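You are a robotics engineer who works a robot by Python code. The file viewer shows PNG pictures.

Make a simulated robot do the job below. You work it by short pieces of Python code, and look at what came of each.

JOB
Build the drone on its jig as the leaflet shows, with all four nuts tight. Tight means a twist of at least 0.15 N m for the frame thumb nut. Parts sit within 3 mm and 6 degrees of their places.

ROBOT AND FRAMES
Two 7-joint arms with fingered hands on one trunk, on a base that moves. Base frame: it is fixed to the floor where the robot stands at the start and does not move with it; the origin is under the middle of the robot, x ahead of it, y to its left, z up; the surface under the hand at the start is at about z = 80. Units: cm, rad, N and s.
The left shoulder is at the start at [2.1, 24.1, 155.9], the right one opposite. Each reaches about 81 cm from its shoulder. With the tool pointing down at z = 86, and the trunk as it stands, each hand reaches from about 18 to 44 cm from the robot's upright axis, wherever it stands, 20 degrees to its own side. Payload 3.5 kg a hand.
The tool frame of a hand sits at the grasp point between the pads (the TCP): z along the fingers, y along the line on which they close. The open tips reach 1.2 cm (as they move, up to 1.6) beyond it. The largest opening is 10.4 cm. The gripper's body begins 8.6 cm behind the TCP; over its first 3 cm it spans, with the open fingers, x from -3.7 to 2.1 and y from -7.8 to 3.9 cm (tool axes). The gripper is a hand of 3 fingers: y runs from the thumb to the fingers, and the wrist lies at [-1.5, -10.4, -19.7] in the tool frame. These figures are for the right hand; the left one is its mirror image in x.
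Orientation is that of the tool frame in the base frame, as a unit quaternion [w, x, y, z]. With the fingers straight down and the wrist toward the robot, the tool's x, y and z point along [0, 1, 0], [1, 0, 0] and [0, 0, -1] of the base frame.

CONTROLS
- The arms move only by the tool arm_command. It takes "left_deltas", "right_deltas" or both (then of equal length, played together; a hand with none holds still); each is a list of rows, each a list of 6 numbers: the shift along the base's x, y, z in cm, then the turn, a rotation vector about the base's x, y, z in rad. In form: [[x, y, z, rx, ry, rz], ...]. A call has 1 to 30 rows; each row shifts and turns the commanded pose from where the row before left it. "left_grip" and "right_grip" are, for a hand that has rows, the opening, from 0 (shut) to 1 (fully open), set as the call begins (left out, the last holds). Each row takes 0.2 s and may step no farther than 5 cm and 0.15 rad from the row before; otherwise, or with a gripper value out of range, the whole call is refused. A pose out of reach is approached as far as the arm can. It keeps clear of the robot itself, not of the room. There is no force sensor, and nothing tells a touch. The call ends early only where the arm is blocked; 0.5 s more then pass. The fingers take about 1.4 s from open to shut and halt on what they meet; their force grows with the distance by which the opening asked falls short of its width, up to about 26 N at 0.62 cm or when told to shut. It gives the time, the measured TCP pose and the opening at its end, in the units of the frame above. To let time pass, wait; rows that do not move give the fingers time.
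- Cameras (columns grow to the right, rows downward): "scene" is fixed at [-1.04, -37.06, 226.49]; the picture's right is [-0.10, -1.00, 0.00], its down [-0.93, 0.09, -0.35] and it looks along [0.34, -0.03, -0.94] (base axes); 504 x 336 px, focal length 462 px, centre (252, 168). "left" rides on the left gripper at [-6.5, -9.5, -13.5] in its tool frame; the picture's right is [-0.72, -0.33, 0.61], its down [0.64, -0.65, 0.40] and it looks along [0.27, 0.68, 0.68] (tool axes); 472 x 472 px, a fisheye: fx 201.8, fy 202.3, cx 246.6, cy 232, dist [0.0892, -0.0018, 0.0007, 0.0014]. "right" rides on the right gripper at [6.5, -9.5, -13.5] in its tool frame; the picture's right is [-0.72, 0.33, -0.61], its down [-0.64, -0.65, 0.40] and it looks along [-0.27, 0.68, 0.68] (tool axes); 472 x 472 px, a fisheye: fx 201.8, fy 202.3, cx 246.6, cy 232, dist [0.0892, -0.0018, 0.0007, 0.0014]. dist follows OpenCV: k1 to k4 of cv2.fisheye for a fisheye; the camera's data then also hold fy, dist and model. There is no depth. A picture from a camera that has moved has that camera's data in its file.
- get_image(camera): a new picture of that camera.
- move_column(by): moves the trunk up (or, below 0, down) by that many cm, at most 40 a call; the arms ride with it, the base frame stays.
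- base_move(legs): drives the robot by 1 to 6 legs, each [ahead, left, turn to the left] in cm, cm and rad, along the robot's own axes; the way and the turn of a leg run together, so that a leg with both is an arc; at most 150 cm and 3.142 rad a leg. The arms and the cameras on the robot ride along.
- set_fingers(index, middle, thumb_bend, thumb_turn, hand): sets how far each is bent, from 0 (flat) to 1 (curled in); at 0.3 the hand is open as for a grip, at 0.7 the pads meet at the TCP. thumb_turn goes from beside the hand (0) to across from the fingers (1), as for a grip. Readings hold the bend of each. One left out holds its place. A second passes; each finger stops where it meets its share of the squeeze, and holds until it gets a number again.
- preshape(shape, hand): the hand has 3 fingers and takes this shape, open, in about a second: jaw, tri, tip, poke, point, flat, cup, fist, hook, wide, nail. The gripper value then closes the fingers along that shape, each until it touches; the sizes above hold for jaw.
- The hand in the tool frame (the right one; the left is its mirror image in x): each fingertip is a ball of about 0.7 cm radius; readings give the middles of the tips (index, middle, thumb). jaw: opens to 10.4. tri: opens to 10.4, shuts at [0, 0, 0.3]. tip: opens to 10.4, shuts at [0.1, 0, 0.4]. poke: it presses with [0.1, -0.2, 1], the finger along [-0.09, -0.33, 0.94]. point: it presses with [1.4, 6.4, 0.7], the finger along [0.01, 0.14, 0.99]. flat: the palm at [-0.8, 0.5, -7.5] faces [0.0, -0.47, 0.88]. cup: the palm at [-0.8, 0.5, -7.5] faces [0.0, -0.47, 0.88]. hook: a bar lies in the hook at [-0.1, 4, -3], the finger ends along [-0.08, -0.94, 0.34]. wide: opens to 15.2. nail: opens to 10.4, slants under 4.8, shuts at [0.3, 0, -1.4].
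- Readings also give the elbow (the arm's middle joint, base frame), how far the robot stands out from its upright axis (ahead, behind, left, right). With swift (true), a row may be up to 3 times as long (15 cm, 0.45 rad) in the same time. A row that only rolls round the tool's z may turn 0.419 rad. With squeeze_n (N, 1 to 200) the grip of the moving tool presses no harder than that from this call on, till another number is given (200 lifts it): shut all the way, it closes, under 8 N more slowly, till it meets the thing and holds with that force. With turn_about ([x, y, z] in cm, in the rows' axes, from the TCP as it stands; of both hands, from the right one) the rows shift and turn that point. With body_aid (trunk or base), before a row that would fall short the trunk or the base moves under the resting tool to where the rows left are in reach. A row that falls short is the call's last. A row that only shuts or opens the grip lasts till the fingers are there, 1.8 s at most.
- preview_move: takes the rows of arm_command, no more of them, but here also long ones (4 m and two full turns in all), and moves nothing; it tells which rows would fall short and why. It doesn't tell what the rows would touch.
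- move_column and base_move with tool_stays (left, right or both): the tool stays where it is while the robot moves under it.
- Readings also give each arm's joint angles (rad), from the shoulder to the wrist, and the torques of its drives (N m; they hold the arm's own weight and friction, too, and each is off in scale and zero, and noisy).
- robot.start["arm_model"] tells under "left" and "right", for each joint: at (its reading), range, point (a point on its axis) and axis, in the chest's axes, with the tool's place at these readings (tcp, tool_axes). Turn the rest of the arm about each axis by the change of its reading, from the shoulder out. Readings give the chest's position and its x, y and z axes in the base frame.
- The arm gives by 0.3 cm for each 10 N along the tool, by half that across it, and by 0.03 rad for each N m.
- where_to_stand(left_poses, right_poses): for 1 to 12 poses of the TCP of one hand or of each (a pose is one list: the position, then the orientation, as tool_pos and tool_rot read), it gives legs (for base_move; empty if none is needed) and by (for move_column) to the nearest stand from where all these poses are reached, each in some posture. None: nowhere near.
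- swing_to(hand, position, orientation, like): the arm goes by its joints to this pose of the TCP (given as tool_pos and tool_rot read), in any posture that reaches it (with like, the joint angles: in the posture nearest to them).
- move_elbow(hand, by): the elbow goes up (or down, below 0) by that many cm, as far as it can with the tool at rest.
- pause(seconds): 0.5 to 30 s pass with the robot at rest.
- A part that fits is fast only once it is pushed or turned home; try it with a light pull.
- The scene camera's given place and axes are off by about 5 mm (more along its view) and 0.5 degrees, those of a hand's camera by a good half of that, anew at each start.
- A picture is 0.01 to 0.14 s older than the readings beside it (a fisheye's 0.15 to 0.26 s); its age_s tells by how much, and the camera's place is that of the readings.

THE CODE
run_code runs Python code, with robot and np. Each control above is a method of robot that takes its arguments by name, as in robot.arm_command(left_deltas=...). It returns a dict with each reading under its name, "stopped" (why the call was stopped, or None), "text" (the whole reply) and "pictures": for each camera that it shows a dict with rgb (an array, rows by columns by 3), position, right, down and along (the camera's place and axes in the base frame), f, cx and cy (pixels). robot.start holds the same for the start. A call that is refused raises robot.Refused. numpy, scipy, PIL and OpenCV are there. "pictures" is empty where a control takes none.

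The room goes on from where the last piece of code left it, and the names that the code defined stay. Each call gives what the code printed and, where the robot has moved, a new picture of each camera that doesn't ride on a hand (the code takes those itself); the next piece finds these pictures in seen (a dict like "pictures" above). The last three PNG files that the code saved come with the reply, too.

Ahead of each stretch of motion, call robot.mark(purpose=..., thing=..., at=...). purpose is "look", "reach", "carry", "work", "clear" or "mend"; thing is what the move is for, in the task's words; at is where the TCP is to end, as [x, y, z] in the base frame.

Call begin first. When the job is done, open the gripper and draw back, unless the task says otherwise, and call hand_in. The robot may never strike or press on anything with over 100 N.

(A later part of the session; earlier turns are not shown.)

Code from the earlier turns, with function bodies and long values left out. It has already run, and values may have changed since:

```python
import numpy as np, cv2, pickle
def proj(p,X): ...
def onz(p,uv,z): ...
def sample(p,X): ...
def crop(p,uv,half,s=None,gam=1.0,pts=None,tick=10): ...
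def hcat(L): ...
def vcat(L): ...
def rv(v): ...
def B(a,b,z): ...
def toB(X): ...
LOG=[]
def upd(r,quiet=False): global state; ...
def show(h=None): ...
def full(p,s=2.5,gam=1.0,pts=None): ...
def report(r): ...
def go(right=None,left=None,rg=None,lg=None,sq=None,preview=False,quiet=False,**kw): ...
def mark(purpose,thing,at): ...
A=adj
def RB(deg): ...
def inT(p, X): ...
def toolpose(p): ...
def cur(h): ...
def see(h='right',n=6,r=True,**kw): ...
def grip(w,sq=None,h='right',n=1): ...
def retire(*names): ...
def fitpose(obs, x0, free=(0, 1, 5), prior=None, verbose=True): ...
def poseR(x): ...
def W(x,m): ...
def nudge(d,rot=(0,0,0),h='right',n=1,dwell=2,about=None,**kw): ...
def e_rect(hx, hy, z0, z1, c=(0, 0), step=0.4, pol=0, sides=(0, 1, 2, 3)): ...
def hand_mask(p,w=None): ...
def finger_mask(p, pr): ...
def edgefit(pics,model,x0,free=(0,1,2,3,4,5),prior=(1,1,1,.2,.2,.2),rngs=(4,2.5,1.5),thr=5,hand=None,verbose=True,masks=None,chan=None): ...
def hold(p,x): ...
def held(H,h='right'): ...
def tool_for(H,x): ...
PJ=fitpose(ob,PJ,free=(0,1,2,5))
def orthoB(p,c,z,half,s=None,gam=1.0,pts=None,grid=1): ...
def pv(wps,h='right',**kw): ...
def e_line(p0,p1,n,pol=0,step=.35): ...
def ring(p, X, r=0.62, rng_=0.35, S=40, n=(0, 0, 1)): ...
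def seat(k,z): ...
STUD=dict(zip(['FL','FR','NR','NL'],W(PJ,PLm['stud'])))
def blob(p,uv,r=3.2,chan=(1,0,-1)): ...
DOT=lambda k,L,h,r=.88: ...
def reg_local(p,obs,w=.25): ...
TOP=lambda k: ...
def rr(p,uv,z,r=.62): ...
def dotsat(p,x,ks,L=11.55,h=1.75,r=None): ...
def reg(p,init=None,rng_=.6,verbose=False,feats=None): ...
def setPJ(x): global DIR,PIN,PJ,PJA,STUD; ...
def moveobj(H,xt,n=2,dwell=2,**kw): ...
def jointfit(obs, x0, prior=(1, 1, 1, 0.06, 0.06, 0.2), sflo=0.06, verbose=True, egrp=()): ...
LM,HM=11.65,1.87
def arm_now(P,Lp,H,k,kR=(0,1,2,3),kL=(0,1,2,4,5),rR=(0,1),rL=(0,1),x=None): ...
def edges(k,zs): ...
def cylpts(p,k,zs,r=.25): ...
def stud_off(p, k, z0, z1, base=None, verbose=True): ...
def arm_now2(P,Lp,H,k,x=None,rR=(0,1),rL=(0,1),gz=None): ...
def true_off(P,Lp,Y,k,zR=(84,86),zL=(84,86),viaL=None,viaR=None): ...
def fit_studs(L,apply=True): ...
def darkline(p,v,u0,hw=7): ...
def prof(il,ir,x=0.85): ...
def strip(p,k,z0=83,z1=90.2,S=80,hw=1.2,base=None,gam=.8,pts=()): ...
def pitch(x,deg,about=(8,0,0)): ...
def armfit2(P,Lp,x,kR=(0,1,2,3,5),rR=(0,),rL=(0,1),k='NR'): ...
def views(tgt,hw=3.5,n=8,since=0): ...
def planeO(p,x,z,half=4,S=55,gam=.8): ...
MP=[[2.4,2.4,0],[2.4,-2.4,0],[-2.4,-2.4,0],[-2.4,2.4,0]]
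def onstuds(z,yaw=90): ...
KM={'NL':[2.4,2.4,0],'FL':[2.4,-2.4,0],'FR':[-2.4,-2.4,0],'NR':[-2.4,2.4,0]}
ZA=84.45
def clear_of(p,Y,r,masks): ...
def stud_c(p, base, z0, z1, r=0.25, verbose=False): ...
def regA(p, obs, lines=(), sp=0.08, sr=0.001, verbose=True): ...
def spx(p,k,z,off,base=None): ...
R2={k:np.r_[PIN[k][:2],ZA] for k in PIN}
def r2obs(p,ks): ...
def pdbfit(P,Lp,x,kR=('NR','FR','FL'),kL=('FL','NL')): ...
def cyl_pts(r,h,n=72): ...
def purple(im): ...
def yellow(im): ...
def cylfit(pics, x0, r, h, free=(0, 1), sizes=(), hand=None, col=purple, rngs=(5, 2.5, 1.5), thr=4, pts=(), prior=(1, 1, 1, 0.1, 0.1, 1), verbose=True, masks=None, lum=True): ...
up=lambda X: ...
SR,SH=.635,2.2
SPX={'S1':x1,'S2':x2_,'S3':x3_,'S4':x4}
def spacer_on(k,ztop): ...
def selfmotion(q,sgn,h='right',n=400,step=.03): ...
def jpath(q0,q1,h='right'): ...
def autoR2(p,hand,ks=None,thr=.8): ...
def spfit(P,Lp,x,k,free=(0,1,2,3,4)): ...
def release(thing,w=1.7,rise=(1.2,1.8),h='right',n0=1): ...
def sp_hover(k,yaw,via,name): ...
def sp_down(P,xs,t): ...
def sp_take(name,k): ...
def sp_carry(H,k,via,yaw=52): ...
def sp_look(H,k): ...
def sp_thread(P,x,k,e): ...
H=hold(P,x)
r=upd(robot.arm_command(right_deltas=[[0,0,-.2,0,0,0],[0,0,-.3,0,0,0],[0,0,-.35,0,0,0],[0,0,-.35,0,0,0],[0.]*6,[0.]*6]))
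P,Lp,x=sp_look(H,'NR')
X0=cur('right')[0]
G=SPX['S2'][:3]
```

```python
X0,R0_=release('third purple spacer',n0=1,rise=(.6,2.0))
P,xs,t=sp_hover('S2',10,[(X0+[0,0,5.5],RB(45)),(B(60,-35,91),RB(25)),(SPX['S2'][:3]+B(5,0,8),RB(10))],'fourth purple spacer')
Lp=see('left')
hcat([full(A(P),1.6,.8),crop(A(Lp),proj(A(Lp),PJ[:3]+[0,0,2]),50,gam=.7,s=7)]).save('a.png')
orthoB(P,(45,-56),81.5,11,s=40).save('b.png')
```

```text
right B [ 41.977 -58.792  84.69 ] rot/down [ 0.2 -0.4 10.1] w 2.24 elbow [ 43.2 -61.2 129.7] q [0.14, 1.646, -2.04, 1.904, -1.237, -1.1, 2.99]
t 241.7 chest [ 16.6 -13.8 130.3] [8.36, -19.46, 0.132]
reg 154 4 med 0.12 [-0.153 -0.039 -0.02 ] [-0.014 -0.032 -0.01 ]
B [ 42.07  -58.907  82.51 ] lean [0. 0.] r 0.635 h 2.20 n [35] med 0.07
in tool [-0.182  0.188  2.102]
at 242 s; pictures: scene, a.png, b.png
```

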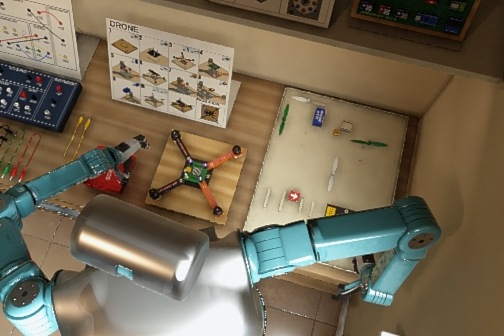

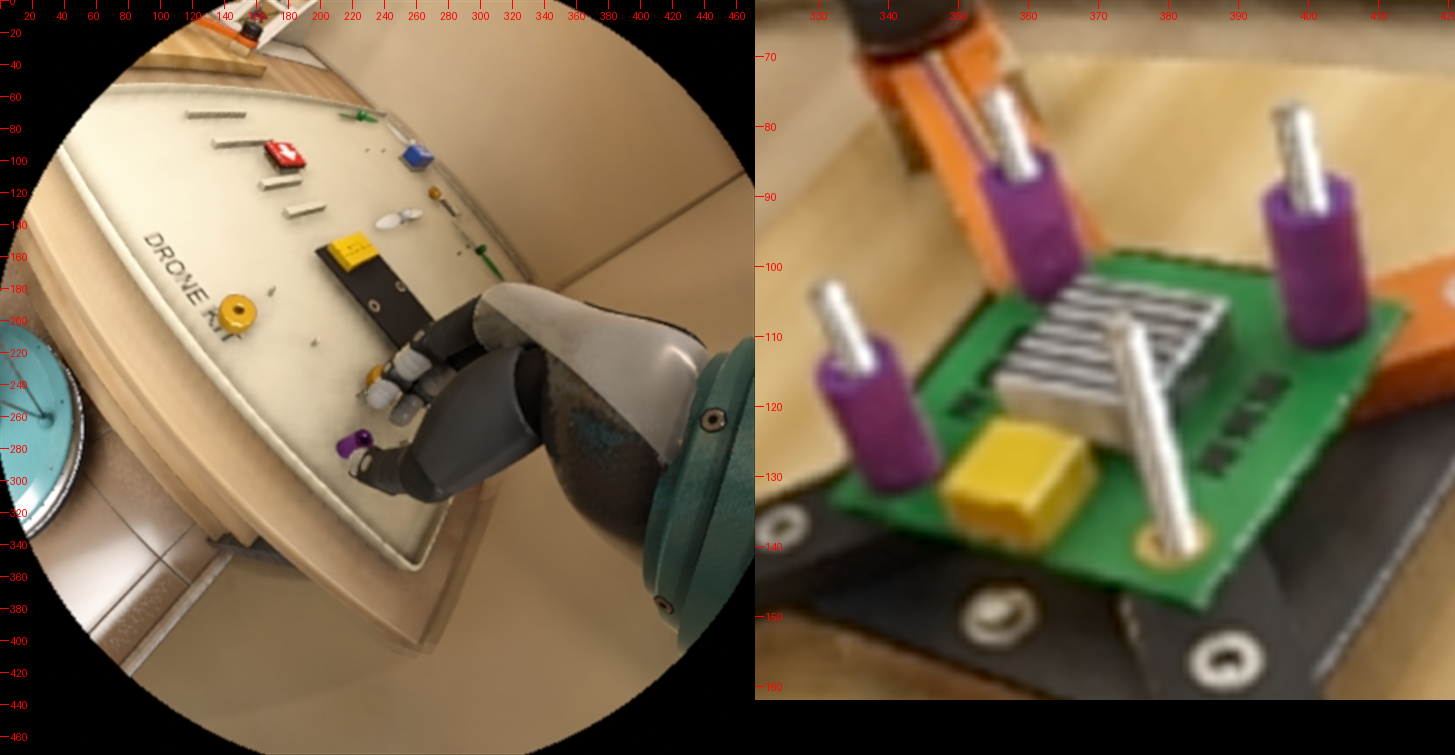

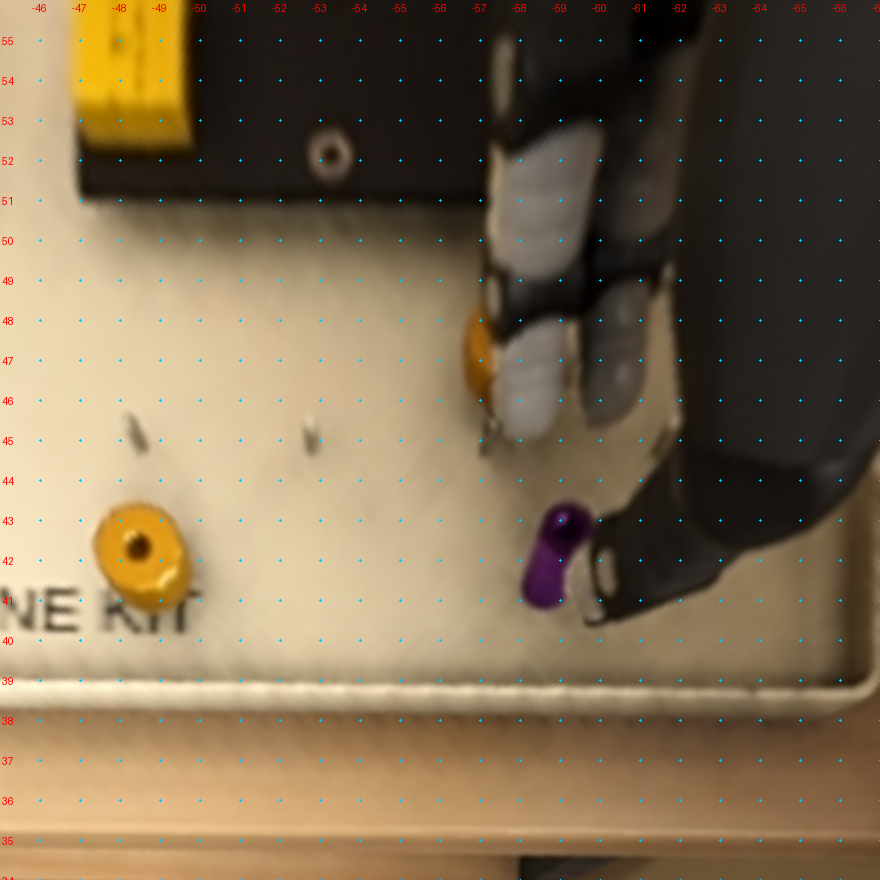

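```python
X0=cur('right')[0];G=SPX['S2'][:3]
pv([(X0+[0,0,-2.5],RB(10)),(G+B(0,0,1.3),RB(10)),(G+B(4,0,8),RB(10)),(B(60,-35,92),RB(25)),(TOP('NL')+[0,0,4.5],RB(40)),(TOP('NL')+[0,0,-2],RB(40))])
P,xs,t=sp_down(P,xs,t);show('right')
crop(A(P),(235,270),50,gam=.6,s=7,pts=list(cylfit.last[0][1])+[xs[:3]]).save('a.png')
```

```text
every row is in reach
few features 2
B [ 42.142 -58.871  82.508] lean [0. 0.] r 0.635 h 2.20 n [23] med 0.14
in tool [-0.119  0.167 -0.51 ] [ 1.82  1.86 -2.  ]
right B [ 41.93  -58.724  82.02 ] rot/down [-0.  -0.4 10.1] w 2.24 elbow [ 43.2 -61.1 127.1] q [0.133, 1.559, -2.037, 1.82, -1.204, -1.11, 3.002]
t 242.8 chest [ 16.6 -13.8 130.3] [8.36, -19.46, 0.132]
at 243 s; pictures: scene, a.png
```

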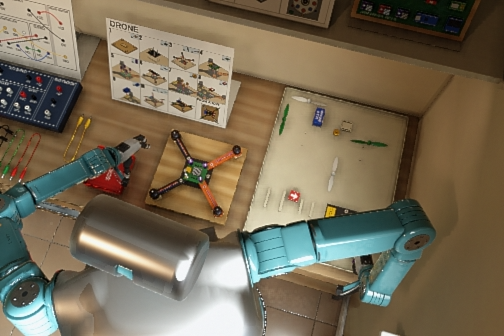

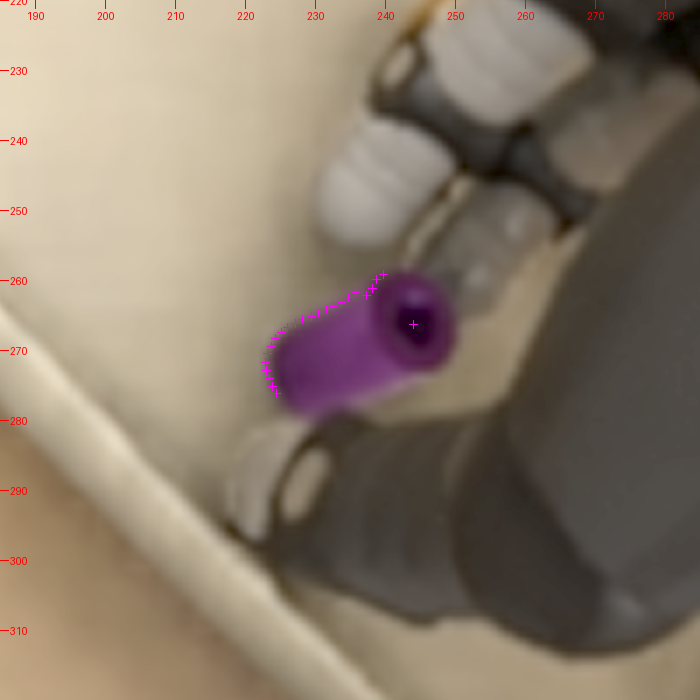

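```python
X,R=toolpose(P);nudge(R@[-.16,0,-.1],dwell=1)
P,H=sp_take('fourth purple spacer','NL')
crop(A(P),(235,270),50,gam=.6,s=7,pts=list(cylfit.last[0][1])).save('b.png')
if len(cylfit.last[0][1])>12:
    P,Lp,x=sp_carry(H,'NL',[(G+B(4,0,8),RB(10)),(B(60,-35,92.5),RB(25))],yaw=45)
```

```text
width 0.32 [[0.84, 0.88, 0.4], [-0.79, 0.79, 0.36], [-0.02, -1.15, 0.25]] [0.69, 0.69, 0.68, 1.0] t 245.1
B [ 42.193 -58.912  84.036] lean [0. 0.] r 0.635 h 2.20 n [25] med 0.19
[-0.105  0.257 -0.387]
right B [53.515 -1.341 90.68 ] rot/down [-0.   0.2 44.8] w 0.51 elbow [ 49.3 -37.4 107.1] q [0.599, 0.503, -1.11, 2.025, 0.206, -1.375, 0.923]
t 250.6 chest [ 16.6 -13.8 130.3] [8.36, -19.46, 0.132]
r NR 0.80 regA 158 [-0.07  0.04 -0.04] [ 0.  0. -0.] res [-0.1 -0. ]
B [53.598 -1.172 91.291] lean [1.5 1. ] r 0.635 h 2.20 n [28, 51] med 0.19
top [-0.16 -0.09  3.01] bottom [-0.22 -0.12  0.81]
in tool [-0.059  0.207 -0.625]
at 251 s; pictures: scene, b.png, a.png
```

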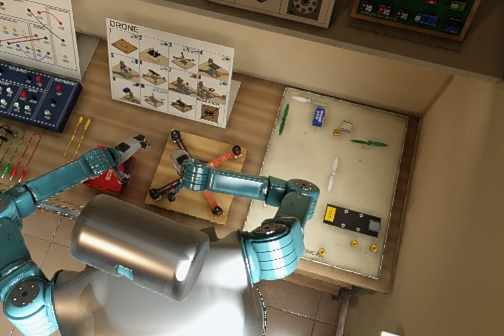

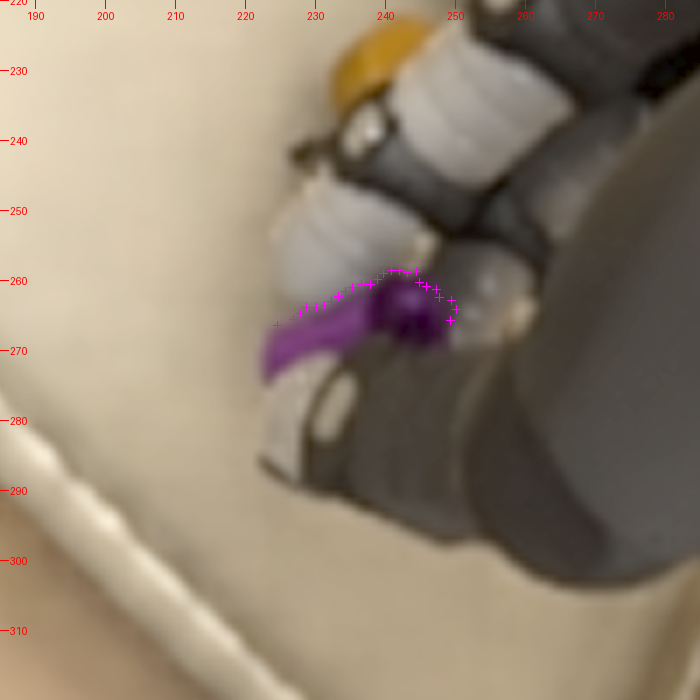

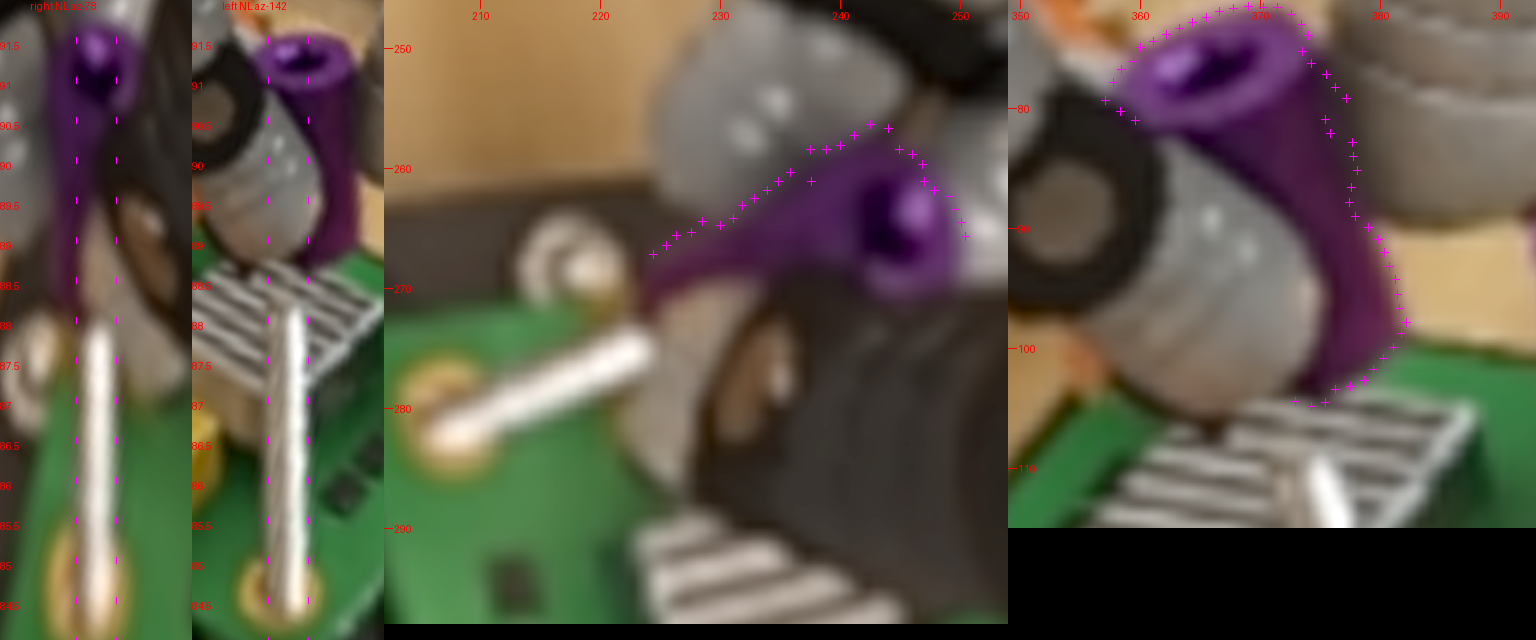

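```python
H=hold(P,x);nudge(B(.24,.105,-.45))
P,Lp,x=sp_look(H,'NL')
e=toB(W(x,[0,0,-SH])-TOP('NL'))
if abs(e[:2]).max()<.13:
    H=hold(P,x)
    r=upd(robot.arm_command(right_deltas=[[*B(-e[0],-e[1],-.15),0,0,0],[0,0,-.3,0,0,0],[0,0,-.35,0,0,0],[0,0,-.35,0,0,0],[0.]*6,[0.]*6]));report(r)
    P,Lp,x=sp_look(H,'NL');print(H[0])
```

```text
r NL 0.94 regA 160 [-0.02 -0.08 -0.03] [-0.  0.  0.] res [-0.   0.1]
B [53.921 -1.11  90.747] lean [1.3 1.1] r 0.635 h 2.20 n [28, 49] med 0.26
top [ 0.16 -0.02  2.47] bottom [ 0.11 -0.07  0.27]
in tool [-0.069  0.266 -0.51 ]
r NR 0.80 r NL 0.93 regA 162 [ 0.    0.02 -0.09] [ 0.01 -0.   -0.01] res [-0.3 -0.1  0.2  0.1]
B [53.871 -1.077 89.481] lean [1.9 1.2] r 0.635 h 2.20 n [21, 42] med 0.28
top [0.11 0.01 1.2 ] bottom [ 0.04 -0.04 -1.  ]
in tool [-0.115  0.176 -0.64 ]
[-0.069  0.266 -0.51 ]
at 253 s; pictures: scene, a.png
```

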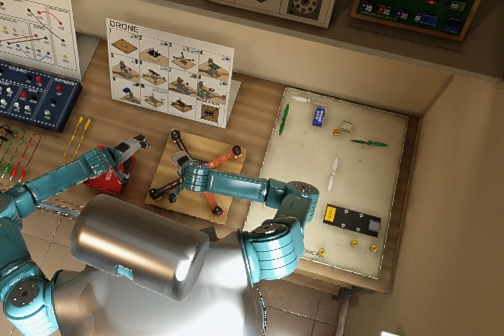

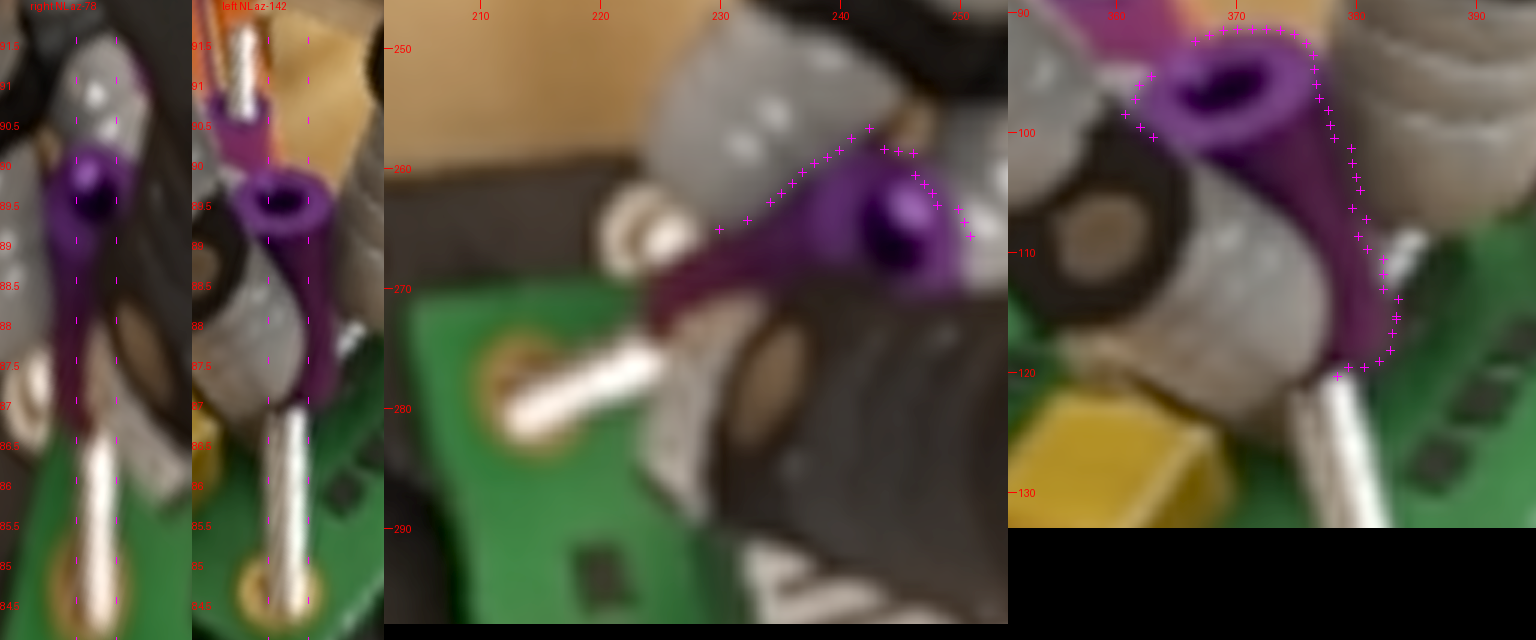

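```python
nudge(B(-.05,0.02,87.4-x[2]),n=3);show('right')
I=views(B(54.5,-55.8,81.45),hw=3,n=12)
xt=np.r_[B(54.53,-55.82,81.45),0,0,np.radians(90)]
vcat([hcat([planeO(LOG[i],xt,0,half=10.5,S=24,gam=.6) for i in J]) for J in(I[:3],[I[3],2,154])]).save('a.png')
```

```text
right B [53.639 -1.218 86.96 ] rot/down [-0.   0.2 44.8] w 0.22 elbow [ 47.7 -37.6 105.9] q [0.553, 0.487, -1.131, 1.916, 0.148, -1.262, 0.925]
t 253.8 chest [ 16.6 -13.8 130.3] [8.36, -19.46, 0.132]
(np.float64(24.5), 76, 'r', [54.0, -35.0, 94.0])
(np.float64(24.7), 73, 'r', [54.0, -35.0, 95.0])
(np.float64(24.9), 52, 'r', [74.0, -47.0, 95.0])
(np.float64(24.9), 75, 'r', [54.0, -35.0, 95.0])
(np.float64(24.9), 77, 'r', [54.0, -35.0, 95.0])
(np.float64(26.2), 74, 'r', [54.0, -35.0, 97.0])
(np.float64(26.7), 51, 'r', [73.0, -47.0, 98.0])
(np.float64(26.7), 53, 'r', [74.0, -47.0, 98.0])
(np.float64(26.8), 72, 'r', [54.0, -35.0, 98.0])
(np.float64(42.7), 6, 'r', [53.0, -33.0, 118.0])
(np.float64(42.7), 7, 'r', [53.0, -33.0, 118.0])
(np.float64(46.6), 4, 'r', [55.0, -38.0, 124.0])
at 254 s; pictures: scene, a.png
```

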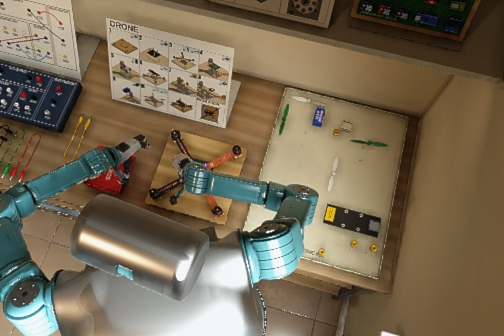

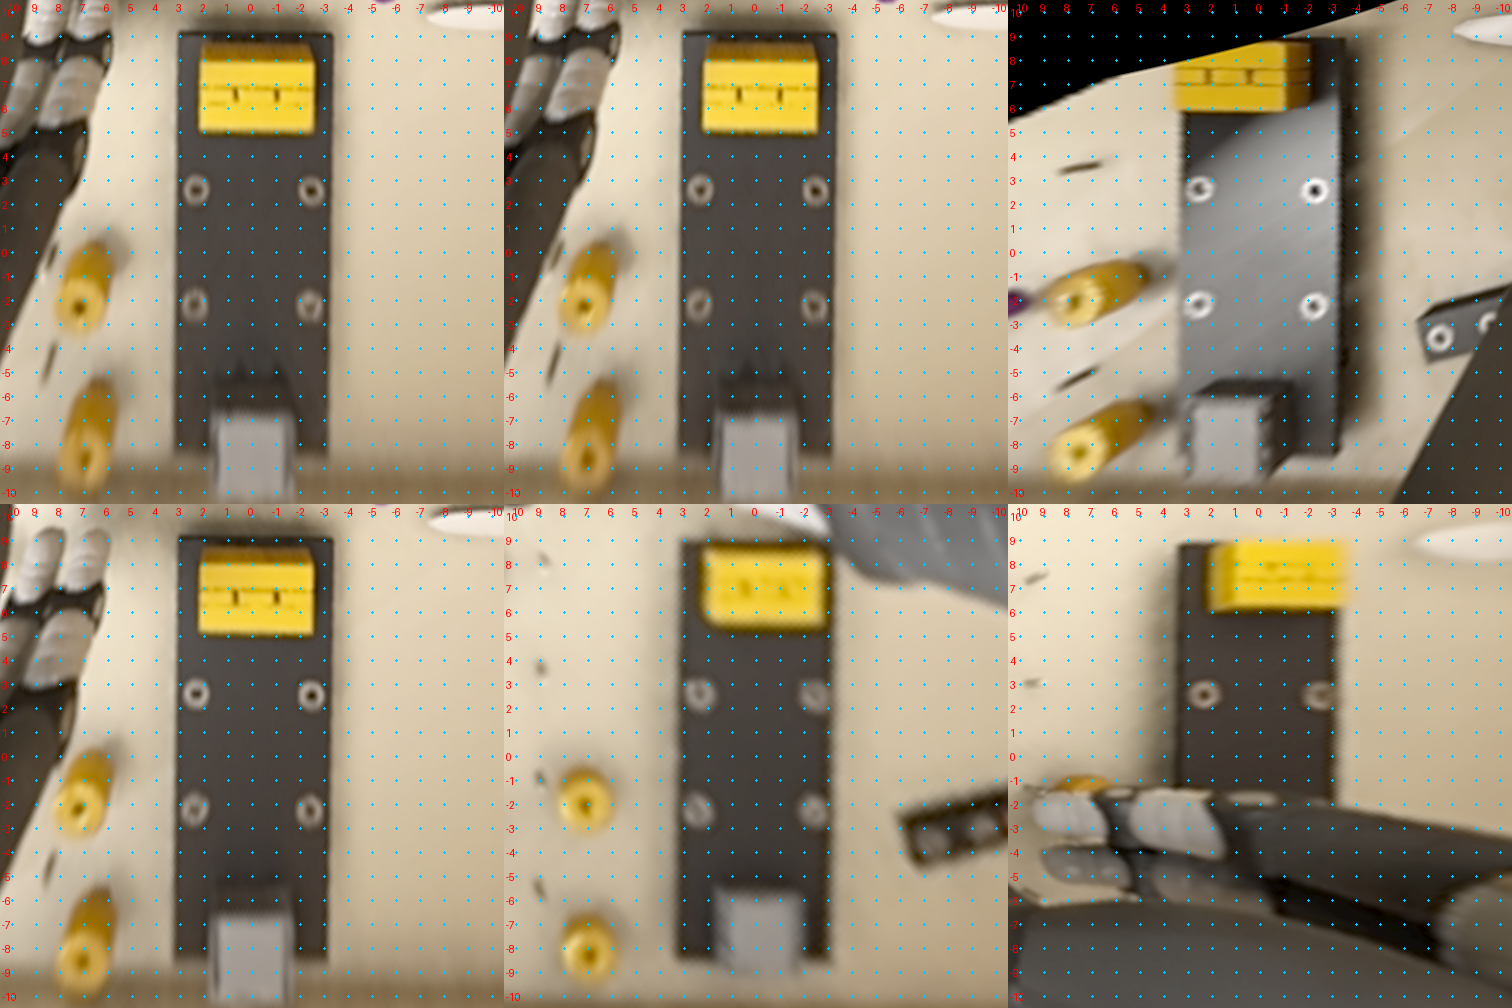

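```python
xt=np.r_[B(54.58,-55.6,81.45),0,0,np.radians(89.5)]
ob=[(LOG[i],m,ring(LOG[i],W(xt,m),.62,rng_=.4)) for i in(76,72,52,53) for m in MP]
xt=fitpose(ob,xt,free=(0,1,2,5))
for hy,th in((3.2,.2),(3.2,.3),(3.25,.25),(3.3,.2)):
    ET=e_line([-5,hy,0],[5,hy,0],[0,1,0],1)+e_line([-5,-hy,0],[5,-hy,0],[0,-1,0],1)
ET=e_rect(8.65,3.22,-.25,0,sides=(1,3),pol=1)
for i in(76,52,2,154):
    edgefit([LOG[i]],ET,xt,free=(0,),rngs=(2,),verbose=False);a,Pm,U,N=edgefit.last[0]
    for s in(1,-1):
        m=Pm[:,1]*s>0;zz=np.unique(Pm[m][:,2]);Y=(onz(a,U[m],xt[2])-xt[:3])@poseR(xt);print(i,s,'face' if zz.min()<0 else 'top','y at top level %.2f'%np.median(Y[:,1]),'slope %.2f'%(((xt[:3]-a['position'])@poseR(xt)[:,1]+s*3.2)/(a['position'][2]-xt[2])))
X0=cur('right')[0];G=xt[:3]+[0,0,.22]
pv([(X0+[0,0,5.5],RB(45)),(B(62,-30,91),RB(15)),(G+B(2,0,6),RB(0)),(G,RB(0)),(G+B(2,0,8),RB(0)),(B(62,-30,92.5),RB(0)),(PJ[:3]+[0,0,8],RB(0)),(PJ[:3]+[0,0,3.6],RB(0))])
```

```text
B [ 54.541 -55.558  81.551] tilt [0. 0.] yaw 89.04 res [ 0.2 -0.   0.1 -0.4  0.3 -0.2  0.4 -0.1  0.   0.1 -0.1 -0.1  0.2  0.   0.3  0.2 -0.2  0.2 -0.3 -0.1 -0.  -0.2  0.1  0.1 -1.3 -0.5 -0.8  1.7 -1.6  2.4  1.8
 -2.4]
76 1 top y at top level 3.22 slope 0.15
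76 -1 top y at top level -3.25 slope -0.35
52 1 top y at top level 3.26 slope 1.70
52 -1 face y at top level -3.65 slope 1.21
2 1 face y at top level 3.39 slope -0.34
2 -1 top y at top level -3.19 slope -0.49
154 1 face y at top level 3.75 slope -1.24
154 -1 top y at top level -3.09 slope -1.64
every row is in reach
at 254 s; pictures: scene
```

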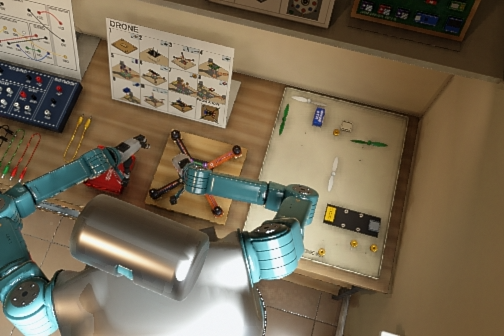

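```python
X0,R0_=release('fourth purple spacer',n0=2,rise=(1.0,2.0))
G=xt[:3]+[0,0,.2];Rg=RB(np.degrees(xt[5])-90)
mark('reach','top plate',G)
go(right=[(X0+[0,0,5.0],RB(45)),(B(62,-30,91),RB(15)),(G+B(1,0,6.5),Rg),(G+[0,0,2.3],Rg)],v=4.5,w=.14,blend=2.5,rg=7.7/10.4)
P=see();Lp=see('left')
hcat([crop(A(P),(230,280),90,gam=.7,s=4.2,pts=[W(xt,m) for m in MP]),crop(A(Lp),proj(A(Lp),PJ[:3]+[0,0,2]),50,gam=.7,s=7.5)]).save('a.png');print(P['tips'],inT(P,xt[:3]))
```

```text
right B [ 54.534 -55.535  83.88 ] rot/down [ 0.  -0.2 -0.9] w 7.94 elbow [ 44.6 -60.4 131.3] q [-0.031, 1.695, -1.435, 1.911, -0.799, -0.747, 2.833]
t 259.6 chest [ 16.5 -13.8 130.5] [8.36, -19.46, 0.132]
reg 164 9 med 0.26 [-0.139  0.017  0.015] [0.046 0.089 0.007]
[[ 0.81  4.55  0.46]
 [-0.85  4.49  0.33]
 [ 0.01 -4.72  0.27]] [0.053 0.06  2.269]
at 260 s; pictures: scene, a.png
```

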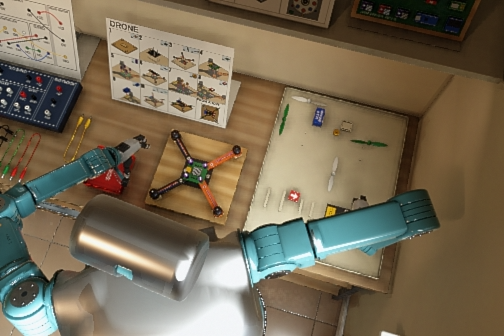

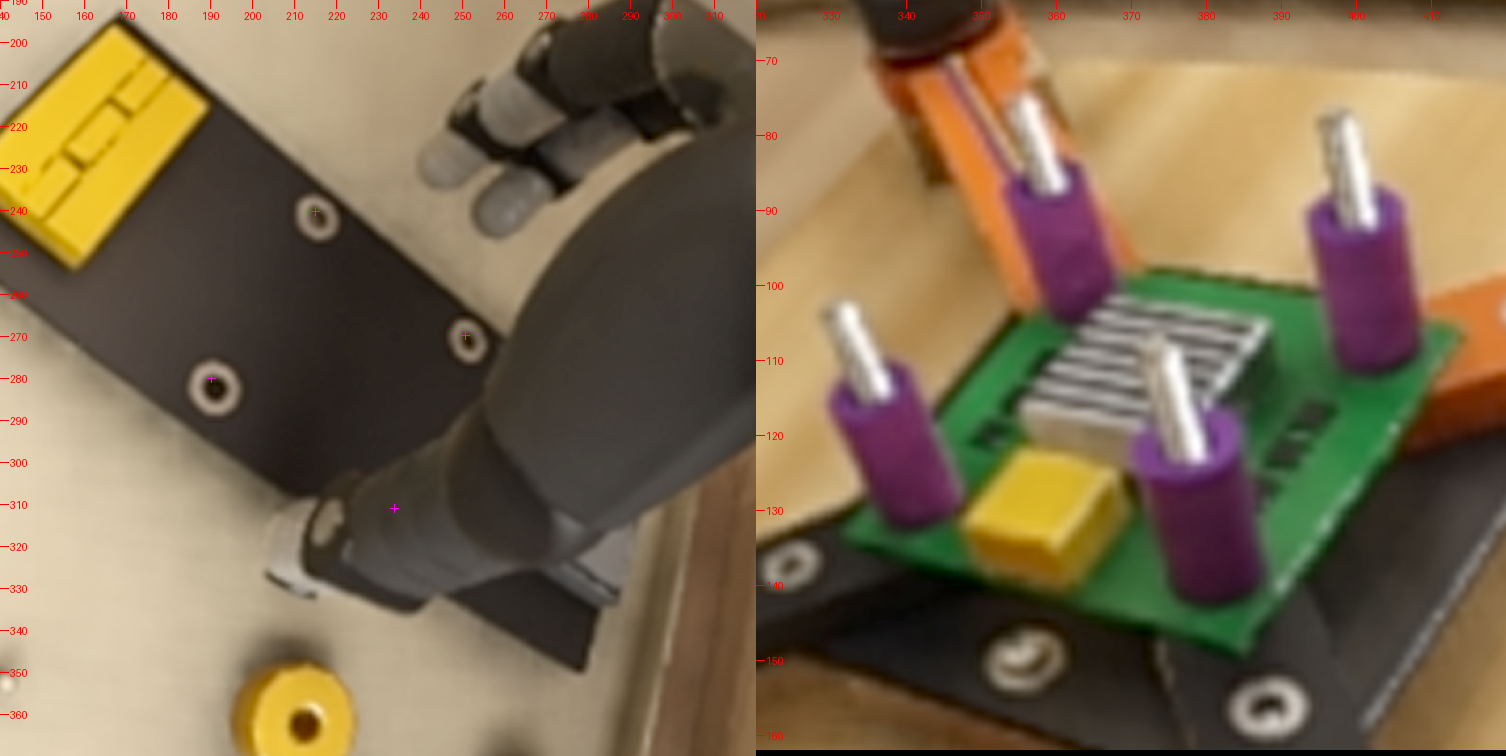

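```python
ob=[(P,KM[k],ring(P,W(xt,KM[k]),.62)) for k in('NL','FL','FR')]
xt2=fitpose(ob,xt,free=(0,1,2,5),prior=(1,1,.2,1,1,1));t=inT(P,xt2[:3]);print(t)
X,R=toolpose(P);nudge(R@(t-[0,-.05,.2]),n=3);show('right')
P=see();ob=[(P,KM[k],ring(P,W(xt2,KM[k]),.62)) for k in('NL','FL')]
xt3=fitpose(ob,xt2,free=(0,1,2,5),prior=(1,1,.1,1,1,1));t=inT(P,xt3[:3]);print(t)
crop(A(P),(230,280),90,gam=.7,s=4.2,pts=[W(xt3,m) for m in MP]).save('a.png')
```

```text
B [ 54.422 -55.67   81.588] tilt [0. 0.] yaw 89.39 res [ 0.  -0.1 -0.1  0.1  0.1 -0. ]
[-0.06  -0.057  2.232]
right B [ 54.576 -55.616  81.8  ] rot/down [ 0.  -0.2 -0.9] w 7.94 elbow [ 44.5 -60.3 129.2] q [-0.031, 1.628, -1.431, 1.845, -0.803, -0.742, 2.829]
t 260.7 chest [ 16.5 -13.8 130.5] [8.36, -19.46, 0.132]
reg 166 7 med 0.46 [-0.188  0.041  0.149] [0.033 0.013 0.12 ]
B [ 54.373 -55.698  81.612] tilt [0. 0.] yaw 89.46 res [ 0.  -0.  -0.   0.1]
[-0.042 -0.001  0.292]
at 261 s; pictures: scene, a.png
```

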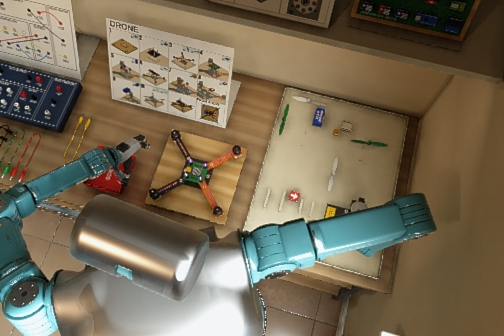

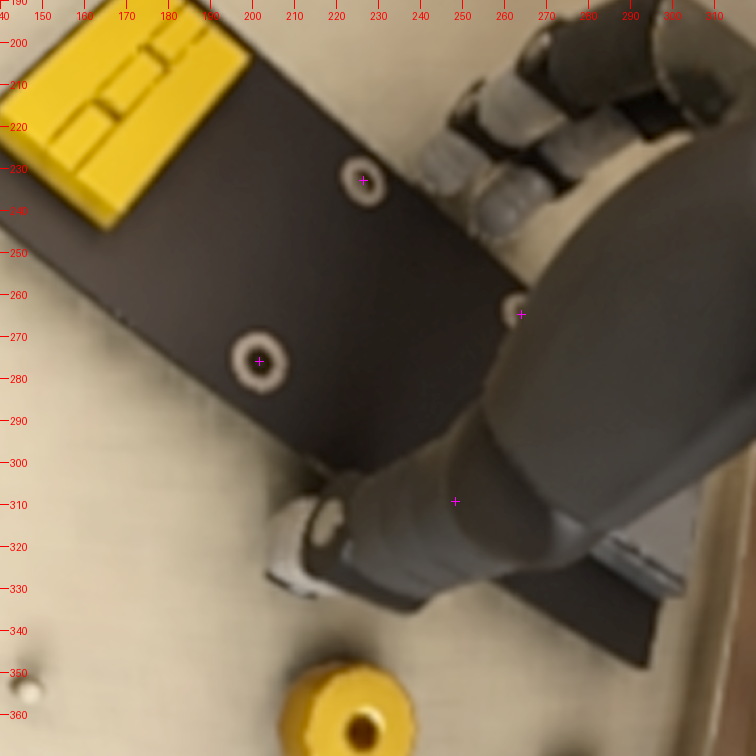

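```python
r=upd(robot.arm_command(right_deltas=[[0,0,-.18,0,0,0],[0.]*6]));grip(0,7,n=4)
retire('tp','yel')
mark('carry','top plate onto the four studs',PJ[:3]+[0,0,3.7])
nudge([0,0,.5],dwell=0);nudge([0,0,1.2],n=2);show('right')
P=see(r=False);X,R=toolpose(P);x=xt3.copy();x[:3]=X+R@[-.04,-.15,.15]
ob=[(P,KM[k],ring(P,W(x,KM[k]),.62,rng_=.45)) for k in('NL','FL')]
x=fitpose(ob,x,free=range(6),prior=(.3,.3,.2,.03,.03,.1))
ET=e_rect(8.65,3.22,-.3,0,pol=1)
x=edgefit([P],ET,x,hand=P,prior=(.2,.2,.2,.05,.05,.05),rngs=(3,2,1.5))
x=jointfit(ob,x,sflo=.001,egrp=edgefit.last);H=hold(P,x);print(H,P['tips'])
crop(A(P),(205,255),110,gam=.7,s=3.8,pts=[W(x,m) for m in MP]+[W(x,[i*8.65,j*3.22,0]) for i in(-1,1) for j in(-1,1)]).save('a.png')
```

```text
width 6.15 [[0.77, 3.83, 0.46], [-0.92, 3.7, 0.37], [0.02, -3.93, 0.3]] [0.46, 0.47, 0.47, 0.99] t 263.4
right B [ 54.512 -55.672  83.22 ] rot/down [ 0.  -0.2 -0.9] w 6.03 elbow [ 44.6 -60.4 130.8] q [-0.035, 1.676, -1.433, 1.895, -0.799, -0.749, 2.831]
t 265.0 chest [ 16.5 -13.8 130.5] [8.36, -19.46, 0.132]
B [ 54.56  -55.63   82.937] tilt [-0.134  1.27 ] yaw 91.27 res [-0.  0.  0. -0.]
B [ 54.24  -55.554  83.299] tilt [2.31 0.1 ] yaw 89.68 n [63] med 0.05
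B [ 54.23  -55.562  83.31 ] x-axis up 2.6 y-axis up 0.5 dir 89.8 float [ 0.  0. -0.] res [-0.2  0.5  2.1 -0.5]
(array([ 0.035, -0.26 , -0.196]), array([[ 0.999, -0.012, -0.045],
       [-0.011, -1.   ,  0.011],
       [-0.045, -0.01 , -0.999]])) [[ 0.87  3.76  0.46]
 [-0.92  3.7   0.37]
 [-0.02 -4.04  0.35]]
at 265 s; pictures: scene, a.png
```

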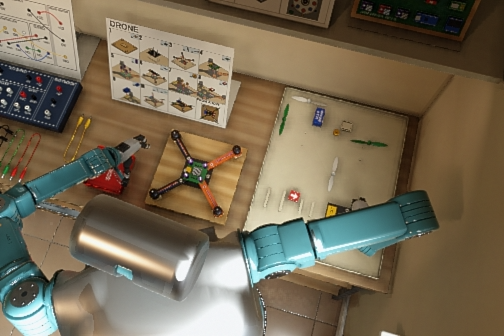

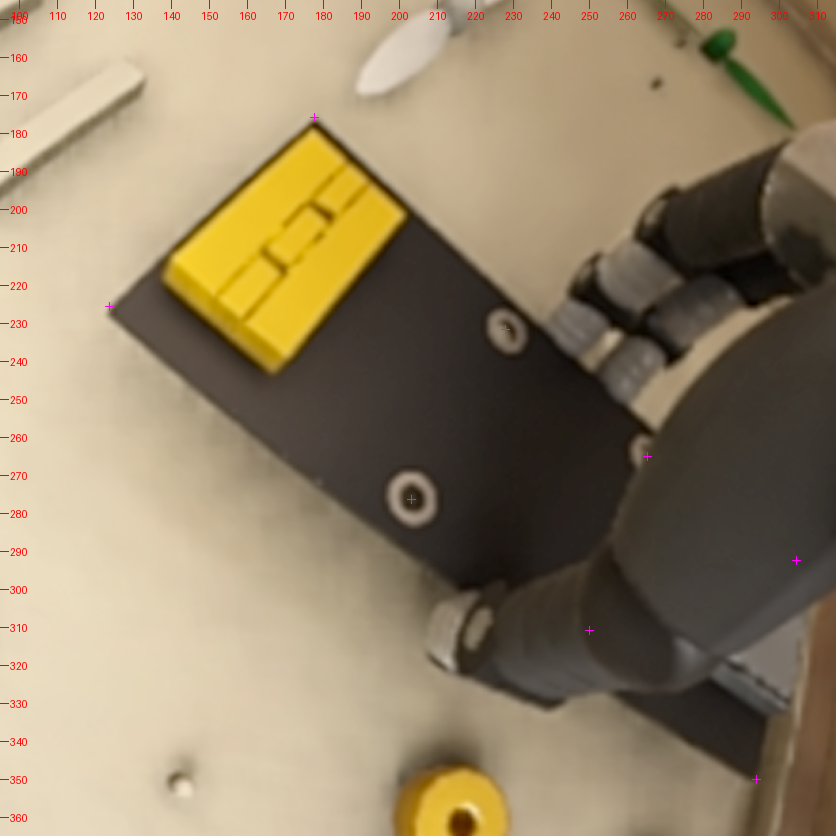

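```python
H=(np.array([-.02,-.12,.08]),np.diag([1.,-1,-1])@rv([0,0,np.radians(.4)]))
Xg,Rg=tool_for(H,onstuds(89.3));X0=cur('right')[0]
go(right=[(X0+B(2,0,7),RB(-1)),(B(62,-30,92.5),RB(0)),(Xg+[0,0,2.5],Rg),(Xg,Rg)],v=4,w=.13)
P=see(r=False);Lp=see('left');x=held(H)
hcat([full(A(P),1.6,.7,pts=list(R2.values())),full(A(Lp),1.6,.7)]).save('b.png')
hcat([crop(A(P),(215,270),70,gam=.6,s=5.4,pts=[W(x,m) for m in MP]+[TOP(k) for k in STUD]),crop(A(Lp),proj(A(Lp),x[:3]+[0,0,-1.5]),70,gam=.6,s=5.4,pts=[W(x,m) for m in MP]+[TOP(k) for k in STUD])]).save('a.png')
```

```text
right B [56.152 -3.467 89.54 ] rot/down [ 0.3  0.1 -0.4] w 6.23 elbow [ 45.9 -32.3 104.5] q [0.538, 0.298, -1.045, 1.866, -0.089, -1.808, 1.473]
t 269.1 chest [ 16.7 -13.6 130.3] [8.36, -19.46, 0.132]
at 269 s; pictures: scene, b.png, a.png
```

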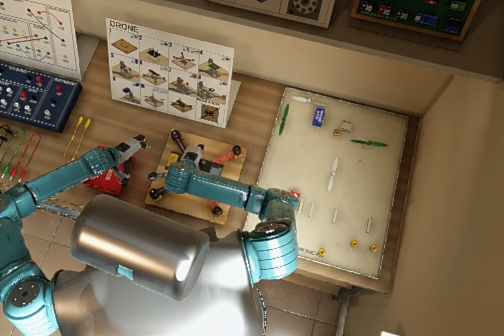

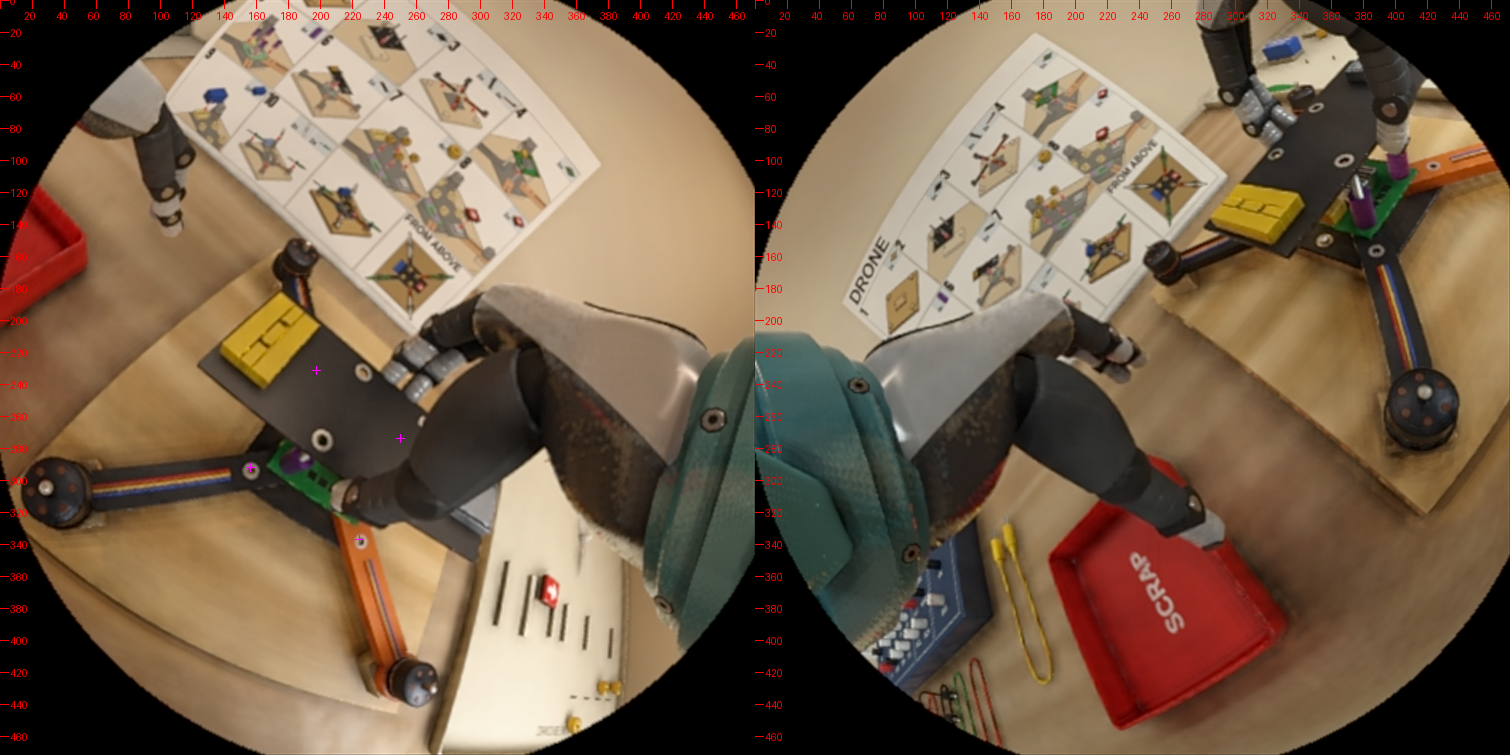

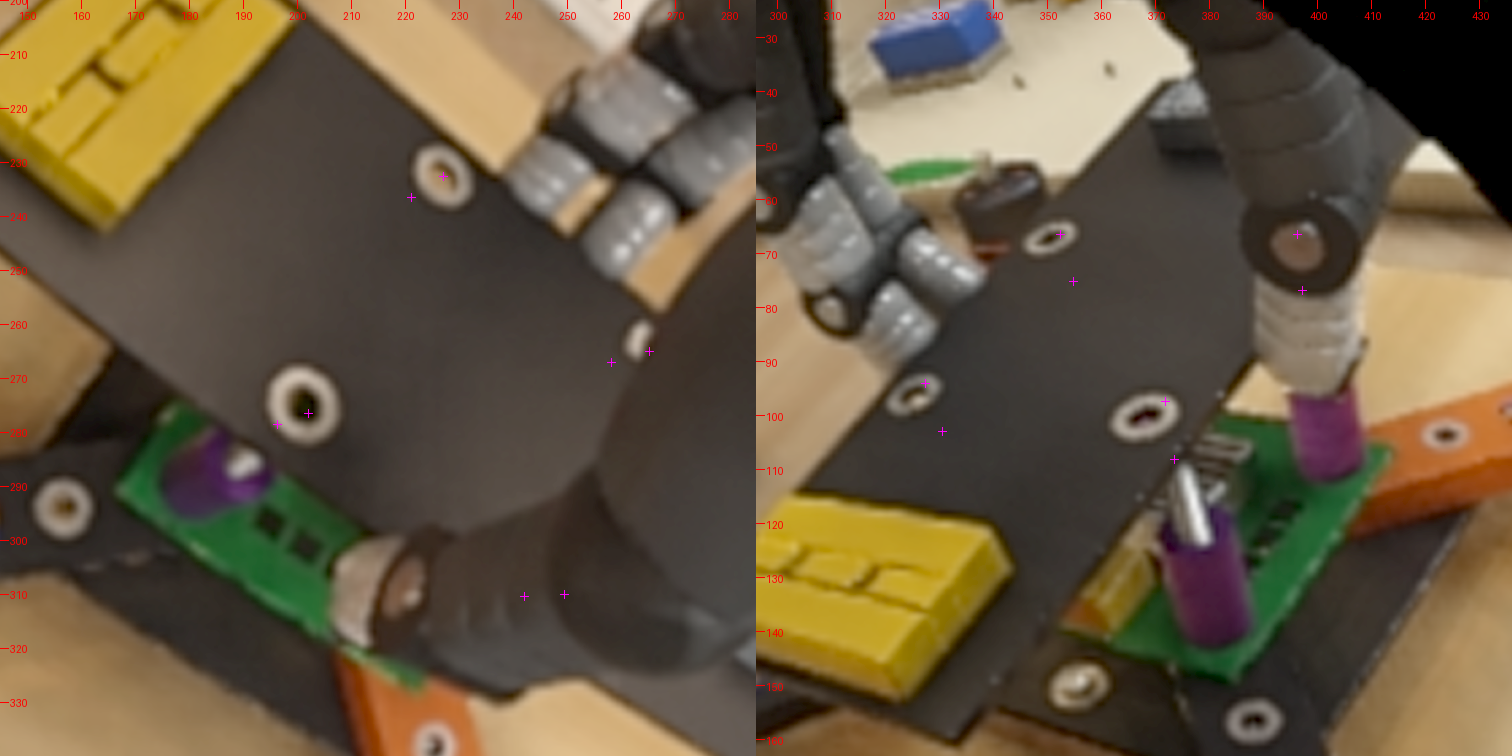

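```python
reg(P,verbose=True)
def dots_ok(p,x,hand=None,ks=range(6)):
    a=A(p);m=hand_mask(p)|(finger_mask(p,hand) if hand is not None else 0);out=[]
    S0,S1=proj(a,W(x,np.array([[LM,0,HM],[LM,0,HM+.8]])))
    for k in ks:
        Y=W(x,DOT(k,LM,HM,.89))
        if not clear_of(p,Y,.25,m):continue
        u=proj(a,Y);sc=202/np.linalg.norm(Y-a['position']);t=np.clip((u-S0)@(S1-S0)/((S1-S0)@(S1-S0)+1e-9),0,1)
        if np.linalg.norm(u-S0-t*(S1-S0))<.5*sc:continue
        v=blob(p,u,sc*.22);c=sample(a,onz(a,v,Y[2])[None,None])[0,0]
        if np.linalg.norm(v-u)<.2*sc and c[0]>c[2]*1.25:out.append((p,DOT(k,LM,HM,.89),v))
    return out
MOT={}
for k in STUD:
    x=seat(k,ZA);ob=[]
    for it in range(2):
        ob=[o for i in(108,109,110,111,114,115,120,121,122,123,132,133) for o in dots_ok(LOG[i],x,LOG[i] if LOG[i]['cam']=='right' else LOG[i-1])]
        x=fitpose(ob,x,free=(0,1,2),verbose=False)
    r=np.array([proj(A(p),W(x,m))-u for p,m,u in ob]);MOT[k]=x
    print(k,len(ob),sorted({o[0]['i'] for o in ob}),toB(W(x,[LM,0,HM])),'off',toB(x[:3]-seat(k,ZA)[:3]),'med',np.median(abs(r)).round(2))
```

```text
reg 168 48 med 0.04 [0.15  0.067 0.106] [-0.094  0.027  0.175]
FL 16 [108, 109, 110, 111, 114, 121, 132, 133] [66.752  7.076 86.431] off [-0.068 -0.047  0.111] med 0.28
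FR 22 [108, 110, 114, 120, 122, 132] [ 66.741 -14.057  86.337] off [-0.029  0.096  0.017] med 0.29
NR 6 [108, 110, 114, 132] [ 45.369 -14.     86.324] off [-0.126  0.103  0.004] med 0.08
NL 48 [109, 111, 115, 120, 121, 122, 123, 132, 133] [45.641  7.249 86.344] off [0.097 0.077 0.024] med 0.14
at 269 s; pictures: none, as the robot has not moved
```

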